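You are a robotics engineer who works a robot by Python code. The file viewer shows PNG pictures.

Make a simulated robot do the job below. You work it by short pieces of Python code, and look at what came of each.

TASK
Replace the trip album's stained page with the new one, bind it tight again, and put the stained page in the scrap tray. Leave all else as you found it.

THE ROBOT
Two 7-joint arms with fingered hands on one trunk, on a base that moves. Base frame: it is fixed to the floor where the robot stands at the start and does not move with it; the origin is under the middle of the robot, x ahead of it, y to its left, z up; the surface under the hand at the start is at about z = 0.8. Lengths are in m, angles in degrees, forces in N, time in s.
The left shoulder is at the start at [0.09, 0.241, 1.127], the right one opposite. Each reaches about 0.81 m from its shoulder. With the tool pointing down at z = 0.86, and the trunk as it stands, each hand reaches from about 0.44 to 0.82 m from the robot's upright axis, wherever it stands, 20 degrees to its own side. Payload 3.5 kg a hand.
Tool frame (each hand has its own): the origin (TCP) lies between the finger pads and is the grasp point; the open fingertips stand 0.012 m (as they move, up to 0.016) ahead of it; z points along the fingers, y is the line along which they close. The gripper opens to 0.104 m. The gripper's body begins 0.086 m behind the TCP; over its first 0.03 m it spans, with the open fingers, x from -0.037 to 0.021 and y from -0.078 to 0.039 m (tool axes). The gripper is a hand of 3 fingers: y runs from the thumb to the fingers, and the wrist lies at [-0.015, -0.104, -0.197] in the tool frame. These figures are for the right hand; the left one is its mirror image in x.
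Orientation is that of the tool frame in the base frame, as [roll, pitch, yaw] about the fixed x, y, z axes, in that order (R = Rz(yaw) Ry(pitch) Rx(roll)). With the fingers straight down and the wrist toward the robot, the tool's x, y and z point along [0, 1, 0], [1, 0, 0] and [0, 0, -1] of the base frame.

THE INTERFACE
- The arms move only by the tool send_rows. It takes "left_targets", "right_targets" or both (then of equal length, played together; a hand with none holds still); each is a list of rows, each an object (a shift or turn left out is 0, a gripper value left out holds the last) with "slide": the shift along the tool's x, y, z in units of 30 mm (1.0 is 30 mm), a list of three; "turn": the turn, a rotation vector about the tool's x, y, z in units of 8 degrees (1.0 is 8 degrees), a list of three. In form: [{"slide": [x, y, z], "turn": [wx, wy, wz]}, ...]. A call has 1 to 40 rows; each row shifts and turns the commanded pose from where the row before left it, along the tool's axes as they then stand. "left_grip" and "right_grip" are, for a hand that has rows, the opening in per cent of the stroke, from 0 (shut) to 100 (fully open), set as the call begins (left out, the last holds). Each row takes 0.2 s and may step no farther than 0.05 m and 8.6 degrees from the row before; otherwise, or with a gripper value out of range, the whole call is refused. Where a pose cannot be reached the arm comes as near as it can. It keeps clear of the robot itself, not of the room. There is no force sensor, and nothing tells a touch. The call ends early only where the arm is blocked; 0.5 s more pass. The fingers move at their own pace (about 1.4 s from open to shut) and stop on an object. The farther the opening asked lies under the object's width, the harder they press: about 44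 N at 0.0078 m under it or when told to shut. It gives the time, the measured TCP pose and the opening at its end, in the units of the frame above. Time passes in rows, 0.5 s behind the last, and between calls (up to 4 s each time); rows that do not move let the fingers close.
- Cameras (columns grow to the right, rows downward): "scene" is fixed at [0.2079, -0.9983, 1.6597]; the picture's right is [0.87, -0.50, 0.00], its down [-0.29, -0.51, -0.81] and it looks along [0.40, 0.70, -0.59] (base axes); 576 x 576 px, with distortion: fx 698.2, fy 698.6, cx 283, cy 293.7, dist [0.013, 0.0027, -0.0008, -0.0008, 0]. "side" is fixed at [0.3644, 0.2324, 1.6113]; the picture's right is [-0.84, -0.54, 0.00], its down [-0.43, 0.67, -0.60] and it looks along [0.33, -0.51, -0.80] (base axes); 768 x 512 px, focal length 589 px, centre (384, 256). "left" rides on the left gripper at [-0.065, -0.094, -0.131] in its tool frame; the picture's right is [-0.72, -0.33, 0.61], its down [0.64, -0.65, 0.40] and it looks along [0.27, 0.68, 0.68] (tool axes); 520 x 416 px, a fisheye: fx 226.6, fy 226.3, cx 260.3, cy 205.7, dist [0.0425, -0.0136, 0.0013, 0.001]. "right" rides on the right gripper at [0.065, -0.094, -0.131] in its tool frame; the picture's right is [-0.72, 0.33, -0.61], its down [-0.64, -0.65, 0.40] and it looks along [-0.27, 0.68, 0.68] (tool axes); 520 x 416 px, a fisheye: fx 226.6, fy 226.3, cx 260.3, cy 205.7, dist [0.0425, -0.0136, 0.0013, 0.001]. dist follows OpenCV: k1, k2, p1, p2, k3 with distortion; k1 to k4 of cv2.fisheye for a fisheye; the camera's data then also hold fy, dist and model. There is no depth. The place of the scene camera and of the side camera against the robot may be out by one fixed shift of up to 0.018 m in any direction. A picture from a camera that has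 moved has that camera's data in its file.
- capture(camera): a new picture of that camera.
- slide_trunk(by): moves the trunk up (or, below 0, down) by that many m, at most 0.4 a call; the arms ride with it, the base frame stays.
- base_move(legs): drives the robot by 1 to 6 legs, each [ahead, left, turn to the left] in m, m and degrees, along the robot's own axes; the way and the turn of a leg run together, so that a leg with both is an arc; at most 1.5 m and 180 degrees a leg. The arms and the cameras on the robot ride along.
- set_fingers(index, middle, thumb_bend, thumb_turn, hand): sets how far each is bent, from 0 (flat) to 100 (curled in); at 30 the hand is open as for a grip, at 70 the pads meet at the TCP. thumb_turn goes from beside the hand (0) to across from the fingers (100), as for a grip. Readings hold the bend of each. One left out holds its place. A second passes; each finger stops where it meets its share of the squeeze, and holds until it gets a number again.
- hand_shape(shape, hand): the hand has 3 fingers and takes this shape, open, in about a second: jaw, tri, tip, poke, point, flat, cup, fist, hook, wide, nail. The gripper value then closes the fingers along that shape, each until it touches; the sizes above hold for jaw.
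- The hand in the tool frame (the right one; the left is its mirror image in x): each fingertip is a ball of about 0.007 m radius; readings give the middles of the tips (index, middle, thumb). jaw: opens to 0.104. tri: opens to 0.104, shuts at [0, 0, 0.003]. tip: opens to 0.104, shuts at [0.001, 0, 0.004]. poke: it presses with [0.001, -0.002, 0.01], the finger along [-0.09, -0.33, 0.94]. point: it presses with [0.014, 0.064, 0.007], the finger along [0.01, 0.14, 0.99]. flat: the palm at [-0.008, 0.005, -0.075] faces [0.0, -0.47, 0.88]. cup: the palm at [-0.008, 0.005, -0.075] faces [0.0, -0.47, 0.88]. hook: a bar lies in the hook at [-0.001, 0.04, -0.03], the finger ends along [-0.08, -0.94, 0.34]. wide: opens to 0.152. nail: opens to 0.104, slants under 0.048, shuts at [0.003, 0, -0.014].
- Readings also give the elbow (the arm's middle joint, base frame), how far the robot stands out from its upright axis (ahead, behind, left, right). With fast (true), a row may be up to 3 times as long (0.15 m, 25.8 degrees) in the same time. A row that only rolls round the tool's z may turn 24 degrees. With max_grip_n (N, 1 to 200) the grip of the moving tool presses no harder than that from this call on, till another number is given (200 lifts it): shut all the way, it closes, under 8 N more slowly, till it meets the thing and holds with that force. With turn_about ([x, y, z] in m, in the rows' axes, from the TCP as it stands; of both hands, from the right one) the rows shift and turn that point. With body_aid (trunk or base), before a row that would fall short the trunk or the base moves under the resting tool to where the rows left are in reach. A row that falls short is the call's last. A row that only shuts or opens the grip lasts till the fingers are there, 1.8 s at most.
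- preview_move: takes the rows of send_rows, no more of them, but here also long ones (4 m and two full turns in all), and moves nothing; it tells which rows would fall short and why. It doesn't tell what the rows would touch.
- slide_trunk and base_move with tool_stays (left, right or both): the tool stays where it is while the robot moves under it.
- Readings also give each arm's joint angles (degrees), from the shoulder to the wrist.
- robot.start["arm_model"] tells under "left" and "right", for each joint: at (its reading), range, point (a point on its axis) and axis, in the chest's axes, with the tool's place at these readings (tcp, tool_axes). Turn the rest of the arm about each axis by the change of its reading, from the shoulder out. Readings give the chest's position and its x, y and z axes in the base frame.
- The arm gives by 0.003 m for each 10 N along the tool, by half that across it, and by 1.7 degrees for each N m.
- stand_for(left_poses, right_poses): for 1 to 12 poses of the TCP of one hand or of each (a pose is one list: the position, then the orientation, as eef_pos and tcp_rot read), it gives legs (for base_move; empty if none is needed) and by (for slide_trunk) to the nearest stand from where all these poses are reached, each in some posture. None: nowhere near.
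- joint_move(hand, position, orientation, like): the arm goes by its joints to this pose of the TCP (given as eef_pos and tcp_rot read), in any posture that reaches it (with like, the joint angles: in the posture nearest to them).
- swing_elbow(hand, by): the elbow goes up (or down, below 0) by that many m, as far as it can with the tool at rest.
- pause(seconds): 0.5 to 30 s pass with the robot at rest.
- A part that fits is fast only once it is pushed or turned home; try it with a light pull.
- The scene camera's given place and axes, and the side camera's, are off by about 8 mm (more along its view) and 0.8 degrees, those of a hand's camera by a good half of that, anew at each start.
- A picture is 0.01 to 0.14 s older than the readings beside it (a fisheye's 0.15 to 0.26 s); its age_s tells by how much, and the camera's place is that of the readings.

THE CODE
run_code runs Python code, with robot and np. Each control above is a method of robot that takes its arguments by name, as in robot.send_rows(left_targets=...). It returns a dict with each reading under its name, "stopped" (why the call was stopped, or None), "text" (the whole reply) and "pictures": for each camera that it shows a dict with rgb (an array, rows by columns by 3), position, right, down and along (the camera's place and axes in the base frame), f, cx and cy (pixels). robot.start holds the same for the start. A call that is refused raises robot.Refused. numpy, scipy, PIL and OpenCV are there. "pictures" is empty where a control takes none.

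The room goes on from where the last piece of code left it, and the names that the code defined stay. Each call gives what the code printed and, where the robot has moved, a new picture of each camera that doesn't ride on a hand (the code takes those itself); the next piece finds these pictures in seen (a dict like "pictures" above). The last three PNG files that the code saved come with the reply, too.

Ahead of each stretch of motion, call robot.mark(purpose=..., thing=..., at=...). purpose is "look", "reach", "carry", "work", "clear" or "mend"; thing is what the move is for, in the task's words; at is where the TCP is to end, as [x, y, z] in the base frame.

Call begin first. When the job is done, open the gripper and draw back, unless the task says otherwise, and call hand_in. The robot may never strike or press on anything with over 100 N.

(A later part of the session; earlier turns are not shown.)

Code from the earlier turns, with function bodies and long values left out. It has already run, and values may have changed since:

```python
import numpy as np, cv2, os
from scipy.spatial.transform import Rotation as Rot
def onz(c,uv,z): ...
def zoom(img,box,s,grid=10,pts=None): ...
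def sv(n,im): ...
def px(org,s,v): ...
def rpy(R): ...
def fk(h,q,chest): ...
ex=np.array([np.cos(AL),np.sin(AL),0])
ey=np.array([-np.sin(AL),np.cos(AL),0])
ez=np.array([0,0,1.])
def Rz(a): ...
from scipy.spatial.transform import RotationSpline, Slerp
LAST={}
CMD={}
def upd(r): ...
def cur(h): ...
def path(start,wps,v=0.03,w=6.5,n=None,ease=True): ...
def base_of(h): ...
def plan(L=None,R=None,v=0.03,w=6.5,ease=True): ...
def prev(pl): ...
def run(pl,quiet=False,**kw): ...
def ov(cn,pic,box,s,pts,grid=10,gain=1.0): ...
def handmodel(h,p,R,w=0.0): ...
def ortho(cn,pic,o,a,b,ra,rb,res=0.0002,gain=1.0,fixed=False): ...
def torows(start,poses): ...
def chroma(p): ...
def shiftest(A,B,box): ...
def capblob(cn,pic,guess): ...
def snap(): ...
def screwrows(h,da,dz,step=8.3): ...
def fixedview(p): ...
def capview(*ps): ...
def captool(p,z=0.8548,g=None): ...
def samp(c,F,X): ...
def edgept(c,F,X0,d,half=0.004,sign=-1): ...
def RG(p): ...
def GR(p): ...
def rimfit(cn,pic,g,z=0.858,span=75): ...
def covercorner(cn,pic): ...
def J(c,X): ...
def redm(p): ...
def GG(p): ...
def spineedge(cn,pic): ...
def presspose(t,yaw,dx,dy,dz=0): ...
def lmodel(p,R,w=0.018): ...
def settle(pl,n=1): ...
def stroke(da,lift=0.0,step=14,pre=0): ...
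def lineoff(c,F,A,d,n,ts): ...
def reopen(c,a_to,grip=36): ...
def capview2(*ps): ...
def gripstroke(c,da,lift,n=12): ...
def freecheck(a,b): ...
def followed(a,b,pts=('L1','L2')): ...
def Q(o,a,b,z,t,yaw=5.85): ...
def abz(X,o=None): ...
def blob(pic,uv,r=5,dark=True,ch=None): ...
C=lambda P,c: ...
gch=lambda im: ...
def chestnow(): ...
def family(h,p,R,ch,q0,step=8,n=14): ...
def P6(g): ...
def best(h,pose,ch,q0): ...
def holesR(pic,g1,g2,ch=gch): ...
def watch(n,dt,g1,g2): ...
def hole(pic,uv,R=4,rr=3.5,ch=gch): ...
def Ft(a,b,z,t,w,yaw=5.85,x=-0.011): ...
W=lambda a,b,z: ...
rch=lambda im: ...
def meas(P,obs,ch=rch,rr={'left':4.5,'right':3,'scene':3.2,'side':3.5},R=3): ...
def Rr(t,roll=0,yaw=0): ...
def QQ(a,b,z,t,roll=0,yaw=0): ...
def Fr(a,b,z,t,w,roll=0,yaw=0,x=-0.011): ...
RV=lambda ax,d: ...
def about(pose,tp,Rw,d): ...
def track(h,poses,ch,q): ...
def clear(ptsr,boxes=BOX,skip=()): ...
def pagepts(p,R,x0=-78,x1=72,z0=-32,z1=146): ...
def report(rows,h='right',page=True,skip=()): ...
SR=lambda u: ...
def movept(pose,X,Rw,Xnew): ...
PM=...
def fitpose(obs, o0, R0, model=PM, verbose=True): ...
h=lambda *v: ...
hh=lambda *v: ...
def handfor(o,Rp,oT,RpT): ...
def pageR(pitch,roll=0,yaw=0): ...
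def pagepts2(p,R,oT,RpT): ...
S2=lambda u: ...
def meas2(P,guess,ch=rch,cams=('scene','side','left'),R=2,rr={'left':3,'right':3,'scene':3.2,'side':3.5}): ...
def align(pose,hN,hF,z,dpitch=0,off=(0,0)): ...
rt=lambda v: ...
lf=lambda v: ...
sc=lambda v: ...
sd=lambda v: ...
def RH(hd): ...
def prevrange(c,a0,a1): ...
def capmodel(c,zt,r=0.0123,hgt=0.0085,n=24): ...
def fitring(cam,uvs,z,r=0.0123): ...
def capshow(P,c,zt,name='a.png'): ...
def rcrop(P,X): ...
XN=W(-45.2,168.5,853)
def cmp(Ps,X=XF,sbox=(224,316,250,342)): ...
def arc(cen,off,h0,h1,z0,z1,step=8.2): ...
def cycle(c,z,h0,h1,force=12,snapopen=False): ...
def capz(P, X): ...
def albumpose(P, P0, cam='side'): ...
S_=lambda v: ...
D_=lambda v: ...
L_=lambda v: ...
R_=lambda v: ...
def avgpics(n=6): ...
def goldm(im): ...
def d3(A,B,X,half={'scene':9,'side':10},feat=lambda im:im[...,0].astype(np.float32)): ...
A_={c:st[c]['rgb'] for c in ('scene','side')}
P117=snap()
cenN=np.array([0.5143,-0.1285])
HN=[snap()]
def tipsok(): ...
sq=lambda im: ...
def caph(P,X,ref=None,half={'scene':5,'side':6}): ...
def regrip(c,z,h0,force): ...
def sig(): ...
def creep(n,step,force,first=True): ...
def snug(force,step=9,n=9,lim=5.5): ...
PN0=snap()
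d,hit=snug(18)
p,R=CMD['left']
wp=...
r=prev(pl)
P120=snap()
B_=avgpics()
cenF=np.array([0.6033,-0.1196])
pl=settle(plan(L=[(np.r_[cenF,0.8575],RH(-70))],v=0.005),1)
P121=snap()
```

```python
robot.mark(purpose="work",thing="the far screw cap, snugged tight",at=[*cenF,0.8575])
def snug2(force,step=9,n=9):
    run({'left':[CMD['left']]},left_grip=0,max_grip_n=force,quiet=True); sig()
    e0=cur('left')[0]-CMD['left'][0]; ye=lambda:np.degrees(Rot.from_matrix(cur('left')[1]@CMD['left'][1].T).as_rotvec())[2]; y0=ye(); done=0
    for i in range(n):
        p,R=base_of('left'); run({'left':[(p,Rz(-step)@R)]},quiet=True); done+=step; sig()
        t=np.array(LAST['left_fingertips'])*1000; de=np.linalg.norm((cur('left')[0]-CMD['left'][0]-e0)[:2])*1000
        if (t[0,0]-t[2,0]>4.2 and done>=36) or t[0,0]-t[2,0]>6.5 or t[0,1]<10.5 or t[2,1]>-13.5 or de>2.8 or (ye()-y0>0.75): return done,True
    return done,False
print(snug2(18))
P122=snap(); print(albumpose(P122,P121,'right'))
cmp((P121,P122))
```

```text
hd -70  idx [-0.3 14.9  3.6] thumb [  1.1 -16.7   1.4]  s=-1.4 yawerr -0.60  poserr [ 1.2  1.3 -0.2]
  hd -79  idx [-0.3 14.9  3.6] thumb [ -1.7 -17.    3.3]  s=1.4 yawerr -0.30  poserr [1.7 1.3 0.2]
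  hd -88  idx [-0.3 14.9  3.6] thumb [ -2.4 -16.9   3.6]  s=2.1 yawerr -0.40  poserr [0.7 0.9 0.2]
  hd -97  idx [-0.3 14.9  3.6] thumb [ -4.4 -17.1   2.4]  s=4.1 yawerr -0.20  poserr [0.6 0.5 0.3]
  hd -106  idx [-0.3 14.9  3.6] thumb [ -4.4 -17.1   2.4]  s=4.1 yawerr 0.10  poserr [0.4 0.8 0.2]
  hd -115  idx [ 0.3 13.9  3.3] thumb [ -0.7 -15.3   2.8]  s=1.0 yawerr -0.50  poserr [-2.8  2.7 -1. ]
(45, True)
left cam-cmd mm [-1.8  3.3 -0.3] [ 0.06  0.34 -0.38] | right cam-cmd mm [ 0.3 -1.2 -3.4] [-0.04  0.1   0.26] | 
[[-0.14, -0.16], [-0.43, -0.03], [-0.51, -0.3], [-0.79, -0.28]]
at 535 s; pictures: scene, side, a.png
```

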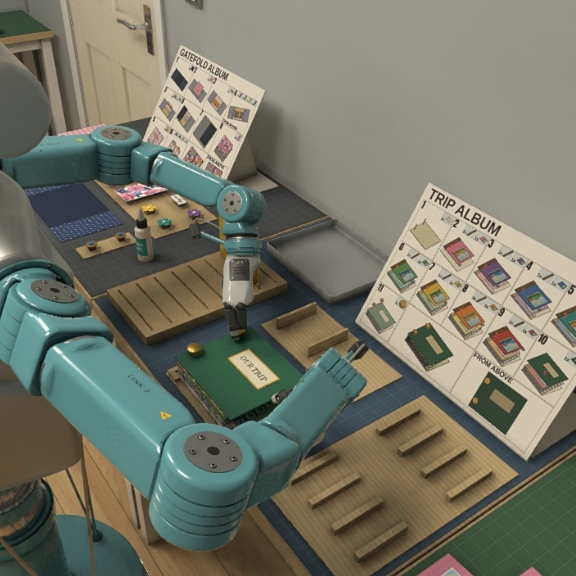

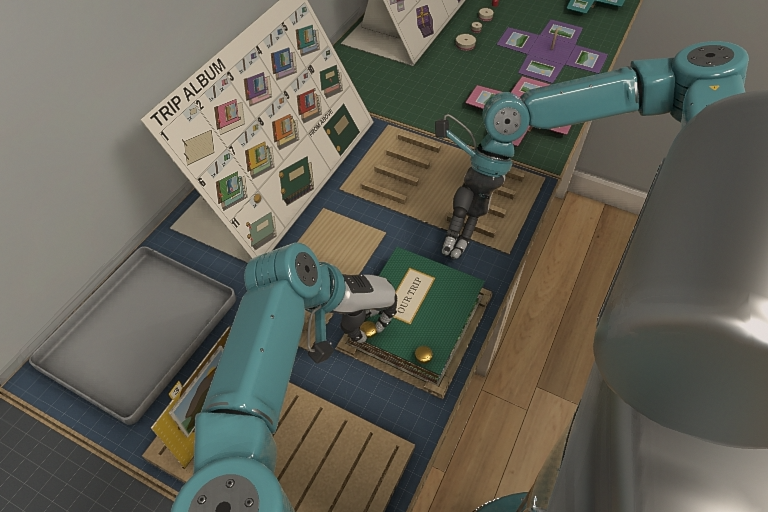

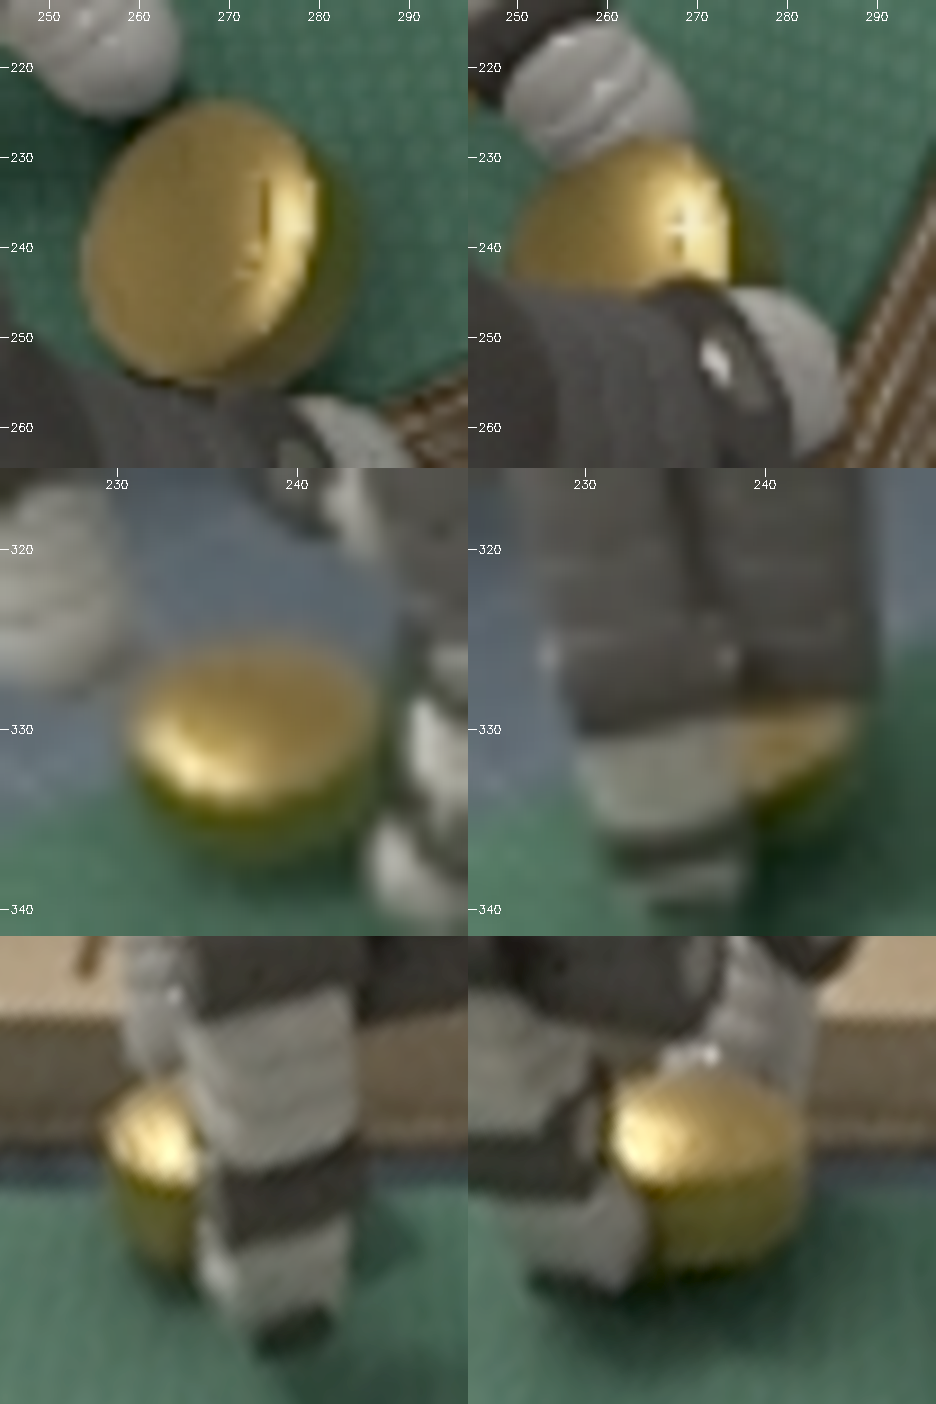

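```python
print(PM)
P=P117
sv('a.png',np.hstack([zoom(P['scene']['rgb'],(200,185,290,300),8),zoom(P['side']['rgb'],(140,315,262,480),6)[:920]]))
o=W(378,308,812)
ims=[ortho('side',P['side'],W(378,308,z),ex,ey,(-0.125,0.125),(-0.15,0.15),0.0004,1.3) for z in (824,804)]+[ortho('scene',P['scene'],W(378,308,824),ex,ey,(-0.125,0.125),(-0.15,0.15),0.0004,1.3)]
for im in ims:
    for a in range(260,500,20):
        X=int((a-253)/0.4); cv2.line(im,(X,0),(X,8),(255,255,255),1); cv2.putText(im,str(a),(X-12,20),0,0.38,(255,255,255),1)
    for b in range(160,460,20):
        Y=int((458-b)/0.4); cv2.line(im,(0,Y),(8,Y),(255,255,255),1); cv2.putText(im,str(b),(10,Y+4),0,0.38,(255,255,255),1)
sv('b.png',np.hstack(ims))
```

```text
{'BL': (75, 11.5, 0), 'BR': (-75, 11.5, 0), 'TL': (75, -151, 0), 'TR': (-75, -151, 0), 'hF': (45, 0, 0), 'hN': (-45, 0, 0), 'pTL': (52, -140.4, 3), 'pBL': (52, -66, 3), 'pBR': (-52, -66, 3), 'pTR': (-52, -140.4, 3)}
at 535 s; pictures: a.png, b.png
```

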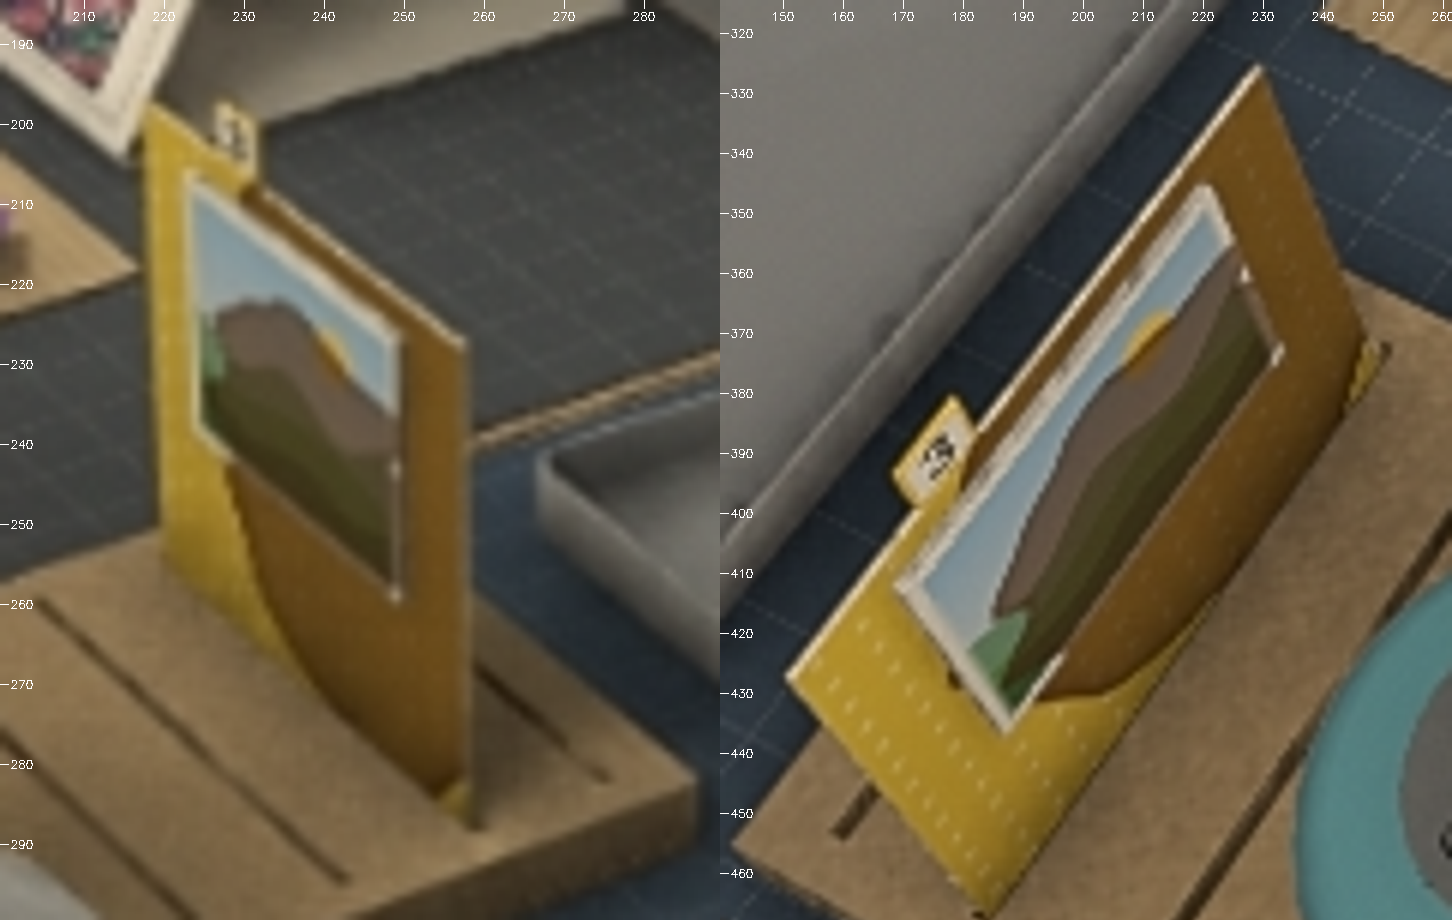

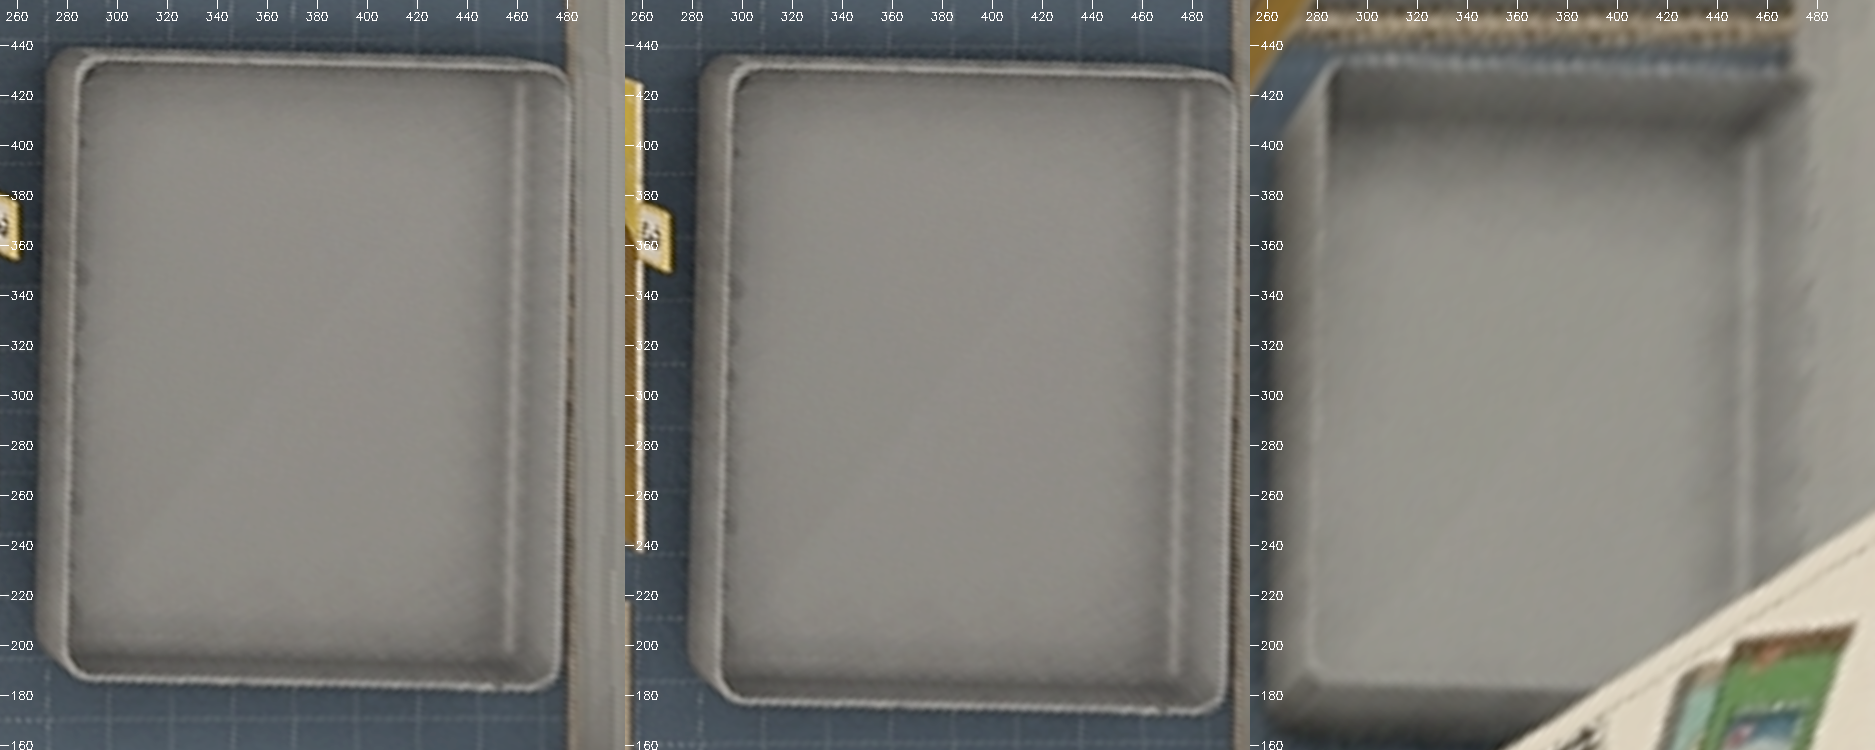

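```python
cs,cd=C(P117,'scene'),C(P117,'side')
S_=lambda v:px((200,185),8,v); D_=lambda v:px((140,315),6,(v[0]-720,v[1]))
obs=[(cs,'TL',S_((146,98))),(cs,'TR',S_((465,340))),(cd,'TL',D_((787,678))),(cd,'TR',D_((1259,65))),
     (cs,'pTL',S_((183,168))),(cs,'pTR',S_((399,332))),(cs,'pBR',S_((398,603))),(cs,'pBL',S_((192,428))),
     (cd,'pTL',D_((894,587))),(cd,'pTR',D_((1206,182))),(cd,'pBL',D_((1008,737))),(cd,'pBR',D_((1283,352)))]
oS,RS=fitpose(obs,W(173,376,812),np.stack([ey,-ez,-ex],1))
for k in ('TL','TR','BL','BR'): print(k,abz(oS+RS@np.array(PM[k])/1000))
def pinchpose(o,R,phi,u=38,v=-131):
    # hand in the page frame: y from thumb (photo side) to fingers = -n ; z along the page, turned phi toward -u
    z=np.array([-np.sin(np.radians(phi)),np.cos(np.radians(phi)),0]); y=np.array([0,0,-1.]); x=np.cross(y,z)
    Rt=np.stack([x,y,z],1); pt=np.array([u,v,0.0015*1000])/1000-0.003*z
    return (o+R@pt,R@Rt)
def traypage(ca,cb,t,phi,zlow=806,yaw=-1.2):
    # page photo up, spine toward -b, tipped by t about the horizontal line across the hand; centre over (ca,cb)
    R=Rz(yaw)@np.stack([-ex,-ey,ez],1); d=R@np.array([-np.sin(np.radians(phi)),np.cos(np.radians(phi)),0])
    R=RV(np.cross(ez,d),t)@R
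    o=W(ca,cb,0)-R@np.array([0,-0.0698,0]); cs_=np.array([o+R@np.array(PM[k])/1000 for k in ('TL','TR','BL','BR')])
    o=o+ez*(zlow/1000-cs_[:,2].min()); return o,R
ch=chestnow(); q=np.array(LAST['left_joint angles'],float)
for phi in (40,55,70):
    G=pinchpose(oS,RS,phi); print('phi',phi,abz(G[0]))
    o1,R1=traypage(385,285,20,phi); T=pinchpose(o1,R1,phi)
    print([abz(o1+R1@np.array(PM[k])/1000)[0].round().tolist() for k in ('TL','TR','BL','BR')])
    ps=path(base_of('left'),[(G[0]+[0,0,0.04],G[1])],0.08,25,ease=False)+[G]+path(G,[(G[0]+[0,0,0.04],G[1]),T],0.08,25,ease=False)
    r=robot.preview_move(left_targets=torows(base_of('left'),ps)); print(len(ps),r['text'][:420])
```

```text
[('TL', [0.2, -0.2]), ('TR', [-0.1, 0.1]), ('TL', [-0.2, -0.2]), ('TR', [-0.7, -0.1]), ('pTL', [0.1, 0.4]), ('pTR', [0.4, 1.2]), ('pBR', [0.4, -0.5]), ('pBL', [-0.3, -0.9]), ('pTL', [0.1, 2.5]), ('pTR', [1.2, -0.3]), ('pBL', [-0.7, 0.9]), ('pBR', [1.4, -1.7])]
TL [[175.2 450.2 963. ]]
TR [[175.6 300.2 963.9]]
BL [[170.1 449.3 800.6]]
BR [[170.5 299.3 801.5]]
phi 40 [[173.2 415.  945.6]]
[[316.0, 363.0, 882.0], [462.0, 364.0, 849.0], [308.0, 206.0, 839.0], [454.0, 207.0, 806.0]]
13 every row is in reach
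left fingertips at the last pose, as now bent (base frame): [[0.893, 0.088, 0.855], [0.849, 0.121, 0.892], [0.9, 0.082, 0.884]]
phi 55 [[173.2 415.5 945. ]]
[[317.0, 364.0, 880.0], [461.0, 365.0, 838.0], [309.0, 205.0, 848.0], [453.0, 206.0, 806.0]]
13 every row is in reach
left fingertips at the last pose, as now bent (base frame): [[0.893, 0.088, 0.853], [0.842, 0.109, 0.89], [0.901, 0.084, 0.881]]
phi 70 [[173.2 415.9 944.3]]
[[317.0, 366.0, 873.0], [459.0, 366.0, 825.0], [311.0, 204.0, 854.0], [453.0, 204.0, 806.0]]
13 every row is in reach
left fingertips at the last pose, as now bent (base frame): [[0.892, 0.089, 0.846], [0.838, 0.096, 0.883], [0.901, 0.087, 0.875]]
at 535 s; pictures: scene, side
```

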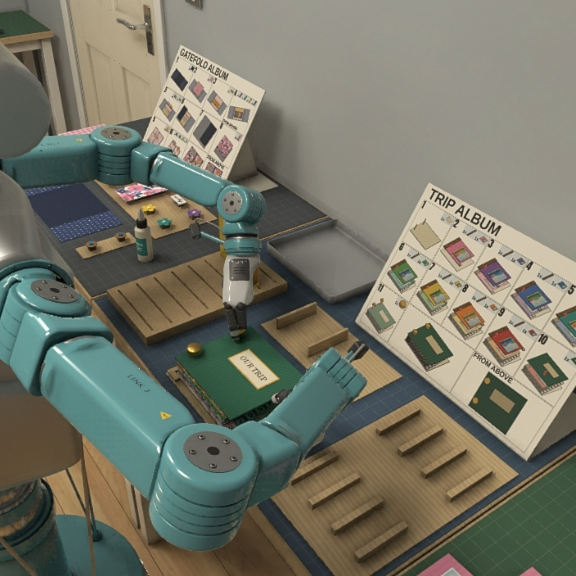

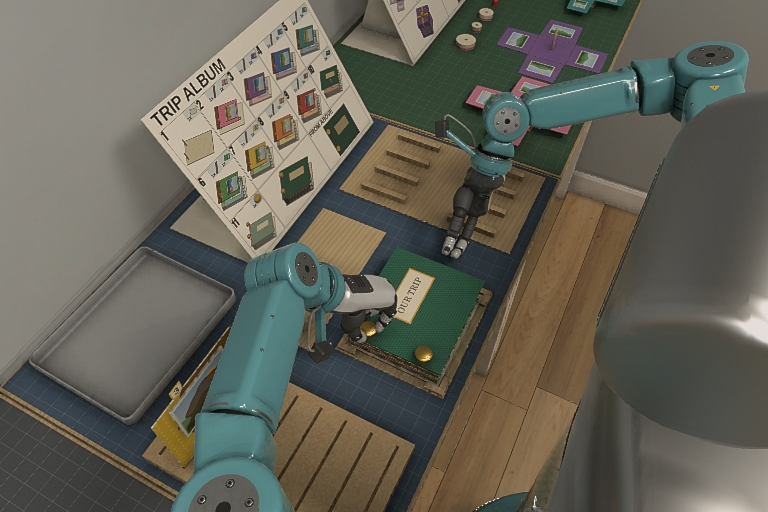

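```python
phi=42
oS2=W(173.3,375,812.4); RS2=np.stack([ey,-ez,-ex],1)
G=pinchpose(oS2,RS2,phi,u=43,v=-133); dG=G[1][:,2]; print(abz(G[0]),rpy(G[1]))
def traypage2(ca,bsp,t,zlow=805,yaw=-1.2):
    R=Rz(yaw)@RV(ex,t)@np.stack([-ex,-ey,ez],1)
    return W(ca,bsp,zlow)-R@np.array([0,0.0115,0]),R
def rel(o,R): return pinchpose(o,R,phi,u=43,v=-133)
o1,R1=traypage2(378,208,34); T=rel(o1,R1)
print([abz(o1+R1@np.array(PM[k])/1000)[0].round().tolist() for k in ('TL','TR','BL','BR')],abz(T[0]))
p,R=CMD['left']
def between(Ra,Rb,f): return Slerp([0,1],Rot.from_matrix([Ra,Rb]))(f).as_matrix()
A1=(p+[0,0,0.03],RH(-108))
wpA=[(W(55,200,945),RH(-80)),(W(105,320,1015),between(RH(-50),G[1],0.35)),(W(160,440,1012),between(RH(-50),G[1],0.9)),(G[0]-0.042*dG,G[1])]
ps=path((p,R),[A1],0.015,8)+path(A1,wpA,0.03,8)
print(len(ps))
BX={'page':(165,182,298,452,964),'tab':(165,182,392,414,979),'album':(-88,88,-15,195,858)}
bot=np.array([0.563,0.26]); 
for g_ in ps[::2]+[ps[-1]]:
    hm=handmodel('left',*g_,0.03); c_=clear(hm,BX); db=np.sqrt(np.linalg.norm(hm[0][:,:2]-bot,axis=1).clip(0.02)**2*0+np.maximum(0,np.linalg.norm(hm[0][:,:2]-bot,axis=1)-0.02)**2+np.maximum(0,hm[0][:,2]-0.94)**2)-hm[1]
    print(abz(g_[0])[0].round(),{k:round(v) for k,v in c_.items() if k in BX},'bottle',round(db.min()*1000))
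print(LAST['left_elbow'], onz(C(P117,'scene'),np.array([215.,205]),0.801), onz(C(P117,'scene'),np.array([279.,189]),0.801))
o_=track('left',[ps[6],ps[12],ps[-1],G,(G[0]+[0,0,0.04],G[1]),T],chestnow(),np.array(LAST['left_joint angles'],float))
for g_,k in ((G,o_[3]),(T,o_[5])):
    print([(round(m),e.round(2).tolist()) for q_,m,e in family('left',*g_,chestnow(),k[0],step=15,n=4)])
```

```text
[[171.8 420.  947.6]] [-180.     42.     95.85]
[[306.0, 344.0, 896.0], [456.0, 341.0, 896.0], [303.0, 210.0, 805.0], [453.0, 206.0, 805.0]] [[335.5 329.7 888.3]]
21
[ 42. 168. 868.] {'page': 75, 'tab': 124, 'album': -2} bottle 232
[ 42. 168. 888.] {'page': 90, 'tab': 134, 'album': 18} bottle 239
[ 46. 179. 914.] {'page': 107, 'tab': 143, 'album': 44} bottle 247
[ 54. 198. 943.] {'page': 120, 'tab': 156, 'album': 73} bottle 253
[ 65. 225. 970.] {'page': 107, 'tab': 153, 'album': 102} bottle 241
[ 80. 261. 996.] {'page': 79, 'tab': 136, 'album': 136} bottle 230
[  97.  301. 1013.] {'page': 56, 'tab': 105, 'album': 170} bottle 212
[ 116.  347. 1015.] {'page': 44, 'tab': 55, 'album': 204} bottle 179
[ 139.  403. 1014.] {'page': 35, 'tab': 20, 'album': 252} bottle 142
[ 161.  441. 1012.] {'page': 31, 'tab': 31, 'album': 285} bottle 128
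[172. 448. 979.] {'page': 5, 'tab': 22, 'album': 276} bottle 111
[172. 448. 979.] {'page': 5, 'tab': 22, 'album': 276} bottle 111
[0.5133, 0.2069, 1.0802] [0.8001 0.4143 0.801 ] [0.9827 0.4141 0.801 ]
left [ 54.3 198.2 942.9] [106  18 -92  97 100 -53 -11] 41 [0.5  0.27 1.14]
left [  97.   301.3 1012.9] [ 131   37 -113  111  100  -36   33] 33 [0.42 0.36 1.24]
left [171.8 448.1 978.8] [ 113   63 -107  107   91  -29   59] 37 [0.35 0.45 1.15]
left [171.8 420.  947.6] [ 111   59 -109  108   78  -25   72] 36 [0.37 0.44 1.14]
left [171.8 420.  987.6] [ 116   59 -108  108   85  -29   69] 36 [0.36 0.44 1.16]
left [335.5 329.7 888.3] [ 80  14 -63  62  48 -67 164] 8 [0.49 0.25 1.03]
[(36, [0.36, 0.44, 1.06]), (36, [0.36, 0.44, 1.08]), (36, [0.36, 0.44, 1.1]), (36, [0.36, 0.44, 1.12]), (36, [0.37, 0.44, 1.14]), (27, [0.37, 0.43, 1.17]), (16, [0.38, 0.43, 1.19]), (7, [0.38, 0.41, 1.21]), (2, [0.38, 0.41, 1.23])]
[(22, [0.47, 0.19, 0.97]), (23, [0.48, 0.21, 0.98]), (18, [0.48, 0.23, 0.99]), (13, [0.49, 0.24, 1.01]), (8, [0.49, 0.25, 1.03]), (4, [0.49, 0.26, 1.05]), (1, [0.5, 0.27, 1.07]), (-2, [0.5, 0.27, 1.09]), (-4, [0.5, 0.26, 1.11])]
at 535 s; pictures: none, as the robot has not moved
```

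```python
def traypage3(afar,cb,t,zlow=805,yaw=-1.2):
    R=Rz(yaw)@RV(ey,t)@np.stack([-ex,-ey,ez],1)
    return W(afar,cb,zlow)-R@np.array([-0.075,-0.0698,0]),R
def armclear(q_,ch):
    pts=fk('left',q_,ch)[2]; E,Wr,S0=pts[3],pts[5],pts[1]
    seg=[(S0*(1-s)+E*s,0.06) for s in np.linspace(0,1,8)]+[(E*(1-s)+Wr*s,0.06-0.015*s) for s in np.linspace(0,1,10)]
    return min(np.hypot(max(0,np.linalg.norm(p_[:2]-bot)-0.012),max(0,p_[2]-0.94))-r_ for p_,r_ in seg)
ch=chestnow()
for ph in (42,52,62):
    Gp=pinchpose(oS2,RS2,ph,u=43,v=-133); k=best('left',Gp,ch,o_[3][0])
    print('phi',ph,'pick',np.round(k[0]).astype(int),round(k[1]),k[2].round(2),'bottle',round(armclear(k[0],ch)*1000))
    for nm,(o1,R1) in (('side34',traypage3(460,300,34)),('side42',traypage3(460,300,42))):
        Tp=pinchpose(o1,R1,ph,u=43,v=-133); f=family('left',*Tp,ch,o_[5][0],step=15,n=5); k=max(f,key=lambda x:x[1])
        print('   ',nm,abz(Tp[0])[0].round(),np.round(k[0]).astype(int),round(k[1]),k[2].round(2),[(round(m),round(armclear(q_,ch)*1000)) for q_,m,e in f])
```

```text
phi 42 pick [ 111   59 -109  108   78  -25   72] 36 [0.37 0.44 1.14] bottle 100
    side34 [363. 368. 873.] [ 93   2 -87   4 126 -78 137] 2 [0.51 0.19 1.08] [(2, 94), (2, 96), (2, 96), (2, 96), (2, 95), (2, 96), (2, 91), (2, 89), (2, 87), (2, 85), (2, 82)]
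    side42 [373. 367. 886.] [ 95   1 -80   2 117 -87 143] 0 [0.52 0.19 1.09] [(0, 109), (0, 111), (0, 113), (0, 113), (0, 113), (0, 115), (0, 109), (0, 107), (0, 105), (0, 102), (0, 100)]
phi 52 pick [ 106   61 -108  106   94  -15   59] 38 [0.36 0.44 1.13] bottle 76
    side34 [362. 367. 874.] [ 94  -2 -77   2 108 -73 147] 0 [0.51 0.17 1.09] [(0, 104), (0, 107), (0, 109), (0, 110), (0, 109), (0, 107), (0, 106), (0, 104), (0, 102), (0, 100), (0, 98)]
    side42 [373. 367. 887.] [ 96  -2 -79   2 109 -82 153] 0 [0.52 0.17 1.1 ] [(0, 119), (0, 122), (0, 124), (0, 124), (0, 123), (0, 123), (0, 119), (0, 117), (0, 115), (0, 113), (0, 111)]
phi 62 pick [ 90  63 -93 103 119 -13  33] 41 [0.35 0.45 1.09] bottle 53
    side34 [362. 367. 874.] [ 95  -5 -78   2  99 -68 159] 0 [0.51 0.16 1.09] [(0, 114), (0, 118), (0, 120), (0, 122), (0, 122), (0, 120), (0, 119), (0, 118), (0, 117), (0, 115), (0, 113)]
    side42 [373. 366. 887.] [ 97  -4 -80   2 101 -78 163] 0 [0.52 0.16 1.1 ] [(0, 130), (0, 133), (0, 135), (0, 136), (0, 134), (0, 133), (0, 131), (0, 129), (0, 127), (0, 125), (0, 123)]
at 535 s; pictures: none, as the robot has not moved
```

```python
for ph in (10,20,30,42):
    Gp=pinchpose(oS2,RS2,ph,u=43,v=-133); k=best('left',Gp,ch,o_[3][0])
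    print('phi',ph,'pick',np.round(k[0]).astype(int),round(k[1]),k[2].round(2),'bottle',round(armclear(k[0],ch)*1000))
    for t_ in (28,34,42):
        o1,R1=traypage2(378,208,t_)
        Tp=pinchpose(o1,R1,ph,u=43,v=-133); f=family('left',*Tp,ch,o_[5][0],step=15,n=5); k=max(f,key=lambda x:x[1])
        print('   t',t_,abz(Tp[0])[0].round(),np.round(k[0]).astype(int),round(k[1]),k[2].round(2),[(round(m),round(armclear(q_,ch)*1000)) for q_,m,e in f])
print(np.array(fk('left',np.array(LAST['left_joint angles'],float),ch)[2]).round(3))
```

```text
phi 10 pick [ 116   45 -106  109   66  -59   77] 35 [0.42 0.39 1.17] bottle 160
   t 28 [337. 338. 876.] [ 88  -5   7  16  15 -83  99] 14 [0.51 0.18 1.08] [(14, 92), (14, 91), (14, 91), (14, 90), (13, 90), (13, 90), (13, 90), (13, 91), (13, 91), (13, 92), (13, 94)]
   t 34 [337. 330. 889.] [ 91  -8  11  14   5 -84 101] 12 [0.52 0.17 1.1 ] [(12, 116), (12, 115), (11, 115), (11, 115), (11, 115), (11, 115), (10, 115), (10, 115), (10, 115), (9, 118), (10, 115)]
   t 42 [337. 318. 905.] [ 101   -6 -104    9  114  -78  109] 7 [0.52 0.15 1.11] [(6, 150), (6, 150), (6, 150), (7, 149), (7, 148), (7, 146), (7, 145), (7, 144), (7, 143), (7, 143), (7, 142)]
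phi 20 pick [ 119   49 -111  109   69  -46   78] 35 [0.4  0.41 1.18] bottle 148
   t 28 [337. 338. 876.] [ 85   1 -35  24  53 -73 115] 22 [0.51 0.2  1.06] [(18, 74), (20, 72), (22, 71), (22, 72), (22, 73), (22, 76), (22, 79), (22, 82), (22, 87), (22, 91), (22, 96)]
   t 34 [336. 330. 889.] [ 89   0 -48  24  59 -74 119] 22 [0.51 0.19 1.08] [(16, 94), (18, 91), (20, 91), (22, 91), (22, 92), (22, 95), (22, 98), (22, 102), (22, 107), (22, 112), (22, 117)]
   t 42 [336. 317. 905.] [ 96  -6 -59  14  62 -74 120] 12 [0.52 0.15 1.11] [(8, 146), (11, 140), (8, 147), (11, 139), (11, 139), (12, 138), (7, 147), (8, 146), (8, 145), (12, 140), (6, 148)]
phi 30 pick [ 116   54 -110  109   71  -37   77] 35 [0.38 0.43 1.16] bottle 128
   t 28 [336. 338. 875.] [ 78  11 -48  49  56 -69 138] 34 [0.49 0.24 1.02] [(18, 39), (23, 31), (27, 26), (30, 26), (34, 31), (32, 40), (30, 51), (29, 63), (29, 75), (29, 86), (30, 97)]
   t 34 [336. 330. 888.] [ 81   8 -51  49  52 -73 140] 31 [0.5  0.23 1.03] [(17, 56), (21, 47), (25, 42), (28, 42), (31, 47), (29, 56), (27, 68), (25, 81), (25, 94), (25, 107), (26, 118)]
   t 42 [336. 317. 904.] [ 89   6 -65  46  56 -74 145] 27 [0.51 0.21 1.07] [(14, 80), (18, 71), (21, 67), (24, 67), (27, 72), (27, 80), (25, 92), (23, 105), (22, 118), (22, 132), (23, 144)]
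phi 42 pick [ 111   59 -109  108   78  -25   72] 36 [0.37 0.44 1.14] bottle 100
   t 28 [336. 338. 875.] [ 65   5 -30  63  29 -73 148] 24 [0.47 0.22 0.96] [(18, 40), (23, 25), (24, 14), (19, 9), (14, 13), (10, 23), (6, 37), (3, 53), (0, 67), (-2, 82), (-3, 95)]
   t 34 [336. 330. 888.] [ 68   3 -33  62  25 -77 149] 23 [0.48 0.21 0.98] [(16, 53), (22, 39), (23, 28), (18, 23), (13, 28), (8, 39), (4, 54), (1, 70), (-2, 87), (-4, 102), (-5, 117)]
   t 42 [335. 317. 904.] [ 73   0 -37  59  20 -82 150] 22 [0.49 0.19 1.  ] [(14, 71), (19, 57), (22, 46), (17, 43), (12, 48), (8, 59), (4, 75), (1, 92), (-2, 110), (-4, 127), (-5, 144)]
[[ 0.221  0.111  1.123]
 [ 0.214  0.178  1.123]
 [ 0.302  0.195  1.111]
 [ 0.513  0.207  1.082]
 [ 0.577  0.14   1.071]
 [ 0.66  -0.029  1.055]
 [ 0.646 -0.059  1.011]]
at 535 s; pictures: none, as the robot has not moved
```

```python
phi=24
G=pinchpose(oS2,RS2,phi,u=43,v=-133); dG=G[1][:,2]
p,R=CMD['left']
A1=(p+[0,0.002,0.04],RH(-104))
pl={'left':[(p,R),(p+[0,0,0.003],R)]+path((p+[0,0,0.003],R),[A1],0.012,8,ease=False)}
r=prev(pl); assert 'every row' in r['text']
robot.mark(purpose="clear",thing="the far screw cap",at=A1[0].tolist())
run(pl,left_grip=36)
robot.mark(purpose="reach",thing="the stained page",at=G[0].tolist())
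upd(robot.hand_shape(shape='jaw',hand='left'))
wpA=[(W(58,205,950),RH(-78)),(W(108,320,1018),between(RH(-45),G[1],0.35)),(W(162,425,1016),between(RH(-45),G[1],0.92)),(G[0]-0.042*dG,G[1])]
pl=settle(plan(L=wpA,v=0.028,w=7.5),2); r=prev(pl)
print(min(min(v for k,v in clear(handmodel('left',*g_,0.03),BX).items() if k in('page','tab')) for g_ in pl['left'][:-4]))
assert 'every row' in r['text']
run(pl,left_grip=30)
P123=snap()
B_=avgpics()
for X in (W(-45.2,168.5,856),W(45.2,168.5,856)):
    for f in (sq,goldm): print('cap',d3(A_,B_,X,feat=f)[1:])
pts=[oS+RS@np.array(PM[k])/1000 for k in ('TL','TR','pTL','pTR')]+[G[0]]
sv('a.png',np.hstack([ov('left',P123['left'],(160,130,400,370),4,pts,gain=1.3),ov('side',P123['side'],(130,310,290,470),6,pts)]))
```

```text
6 rows: every row is in reach
left fingertips at the last pose, as now bent (base frame): [[0.601, -0.13, 0.893], [0.613, -0.117, 0.956], [0.608, -0.101, 0.894]]
left pos [ 0.6036 -0.1159  0.8978] err mm [0.3 1.7 0.3] deg [ 0.2  0.5 -0.5] w 0.0383 bend [55.0, 93.0, 55.0, 100.0] q [100   9 -93  82 114 -58 -44]
20 rows: every row is in reach
left fingertips at the last pose, as now bent (base frame): [[0.768, 0.16, 0.987], [0.763, 0.174, 0.978], [0.65, 0.154, 0.986]]
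23.60016077128865
left pos [0.7084 0.1619 0.9858] err mm [ 3.5  1.5 -0.7] deg [ 0.2  0.3 -0.6] w 0.0297 bend [58.0, 58.0, 59.0, 100.0] q [ 123   53 -110  108   80  -45   69]
left cam-cmd mm [4.2 1.9 0. ] [ 0.2   0.25 -0.65] | right cam-cmd mm [ 1.2 -0.7 -2.3] [-0.02  0.2   0.32] | 
cap (array([ 0.66,  0.06, -0.22]), array([ 0.03, -0.01,  0.02,  0.02]))
cap (array([ 0.33,  0.26, -0.06]), array([-0.01,  0.  , -0.01, -0.  ]))
cap (array([ 0.34, -0.44,  0.12]), array([ 0.05, -0.03,  0.04,  0.04]))
cap (array([ 0.22, -0.56,  0.26]), array([ 0.02, -0.01,  0.01,  0.01]))
at 543 s; pictures: scene, side, a.png
```

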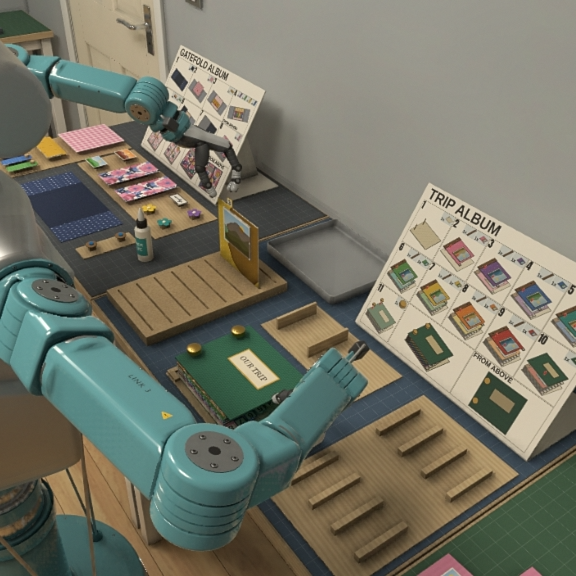

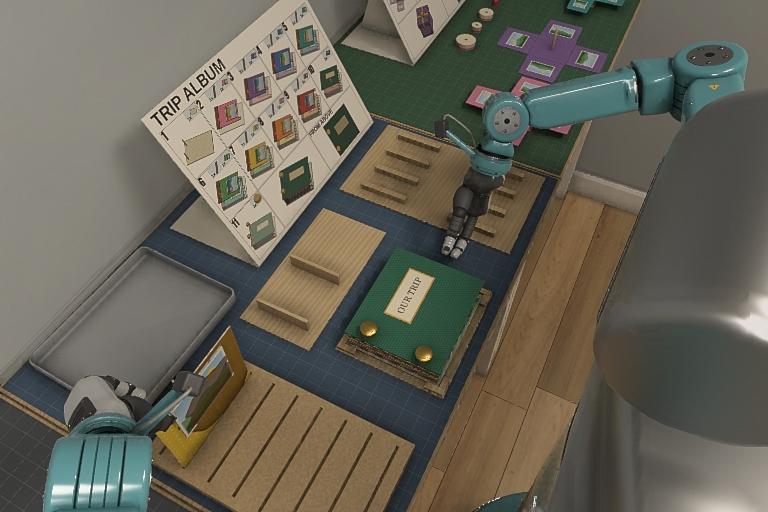

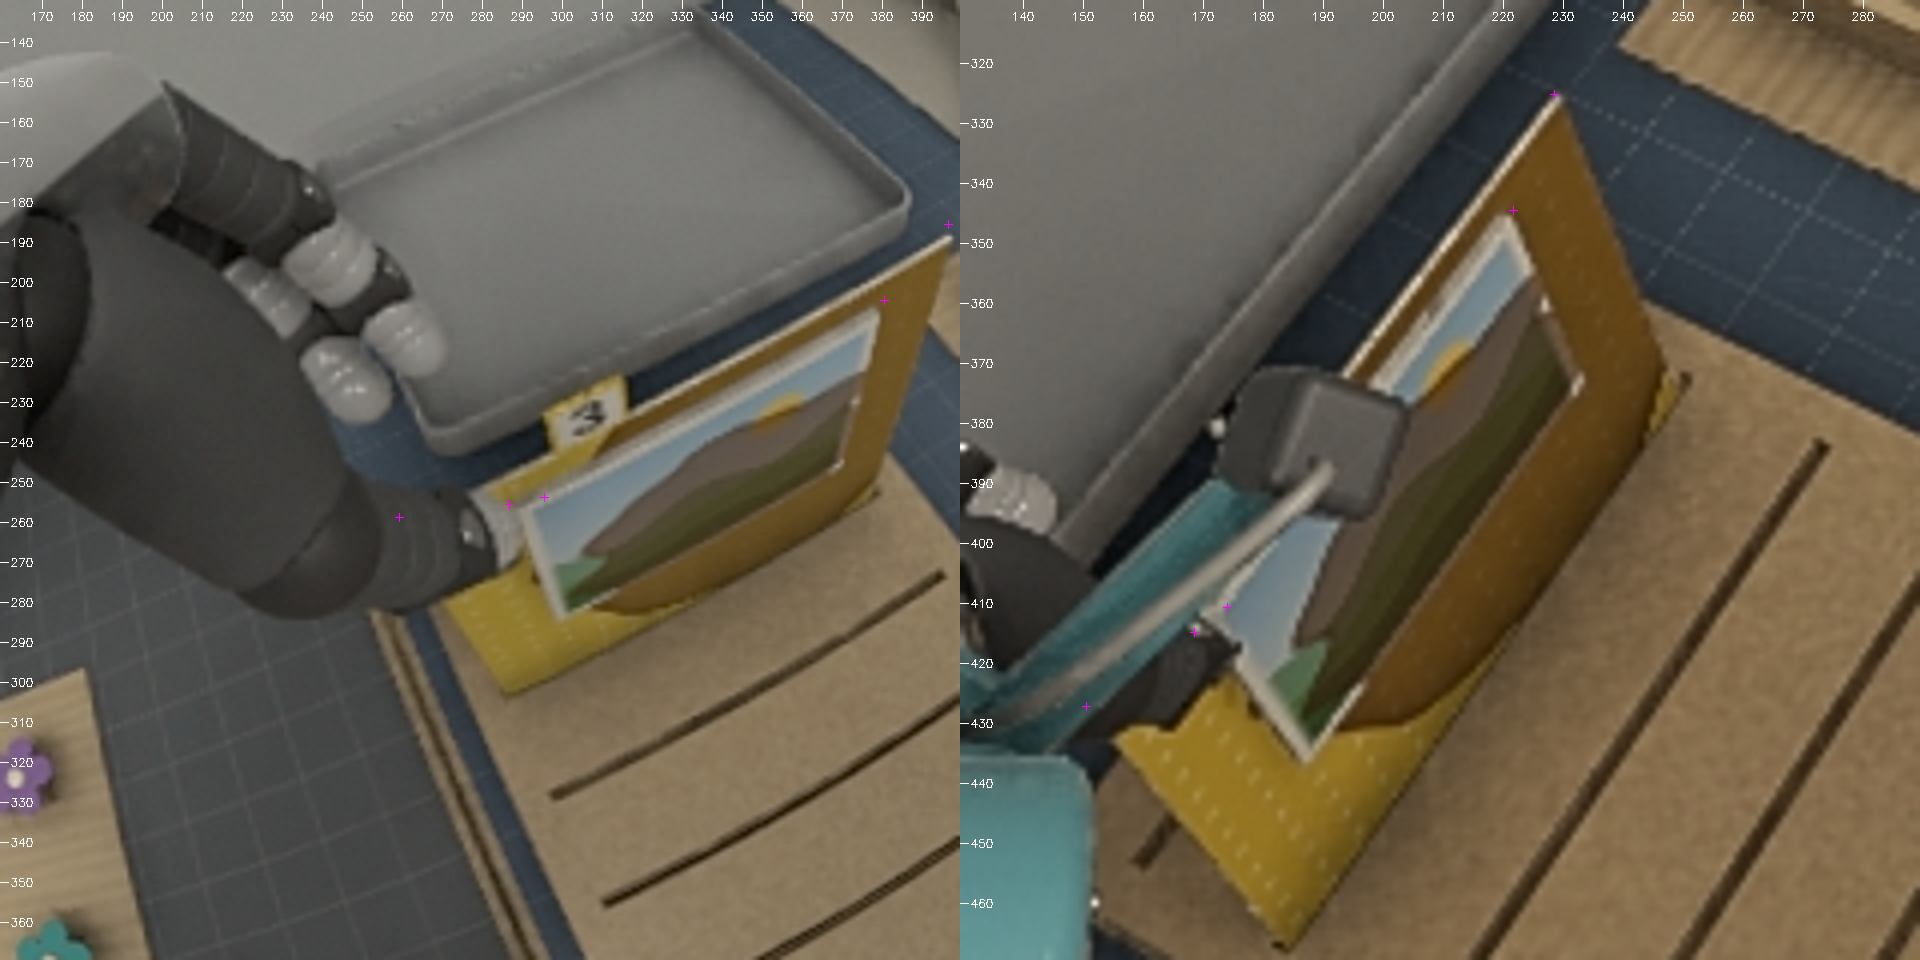

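```python
G2=(G[0]-0.0012*ex,G[1])
run(plan(L=[G2],v=0.012))
run({'left':[G2]},left_grip=0,max_grip_n=16); print(LAST['left_fingertips'])
robot.mark(purpose="carry",thing="the stained page, to the scrap tray",at=W(336,330,889).tolist())
pl=settle(plan(L=[(G2[0]+[0,0,0.04],G2[1])],v=0.009),1); run(pl)
P124=snap()
sv('a.png',np.hstack([ov('left',P124['left'],(160,100,420,340),4,[],gain=1.3),ov('scene',P124['scene'],(170,140,330,300),6,[])]))
```

```text
left pos [0.7089 0.1436 0.9473] err mm [ 3.5  0.3 -0.8] deg [ 0.3  0.3 -0.7] w 0.0297 bend [58.0, 58.0, 59.0, 100.0] q [ 120   51 -113  109   71  -42   77]
left pos [0.7088 0.1437 0.9473] err mm [ 3.4  0.4 -0.8] deg [ 0.3  0.3 -0.7] w 0.0009 bend [70.0, 71.0, 68.0, 100.0] q [ 120   51 -113  109   71  -42   77]
[[-0.0068, 0.0053, 0.0042], [0.0106, 0.0056, 0.0028], [0.0002, -0.0094, 0.0029]]
left pos [0.7096 0.145  0.9883] err mm [4.2 1.7 0.2] deg [ 0.3  0.3 -0.7] w 0.0 bend [70.0, 70.0, 69.0, 100.0] q [ 124   51 -112  108   78  -45   73]
left cam-cmd mm [ 3.8  1.6 -0.2] [ 0.34  0.19 -0.57] | right cam-cmd mm [ 1.2 -0.7 -2.4] [-0.02  0.2   0.31] |
at 547 s; pictures: scene, side, a.png
```

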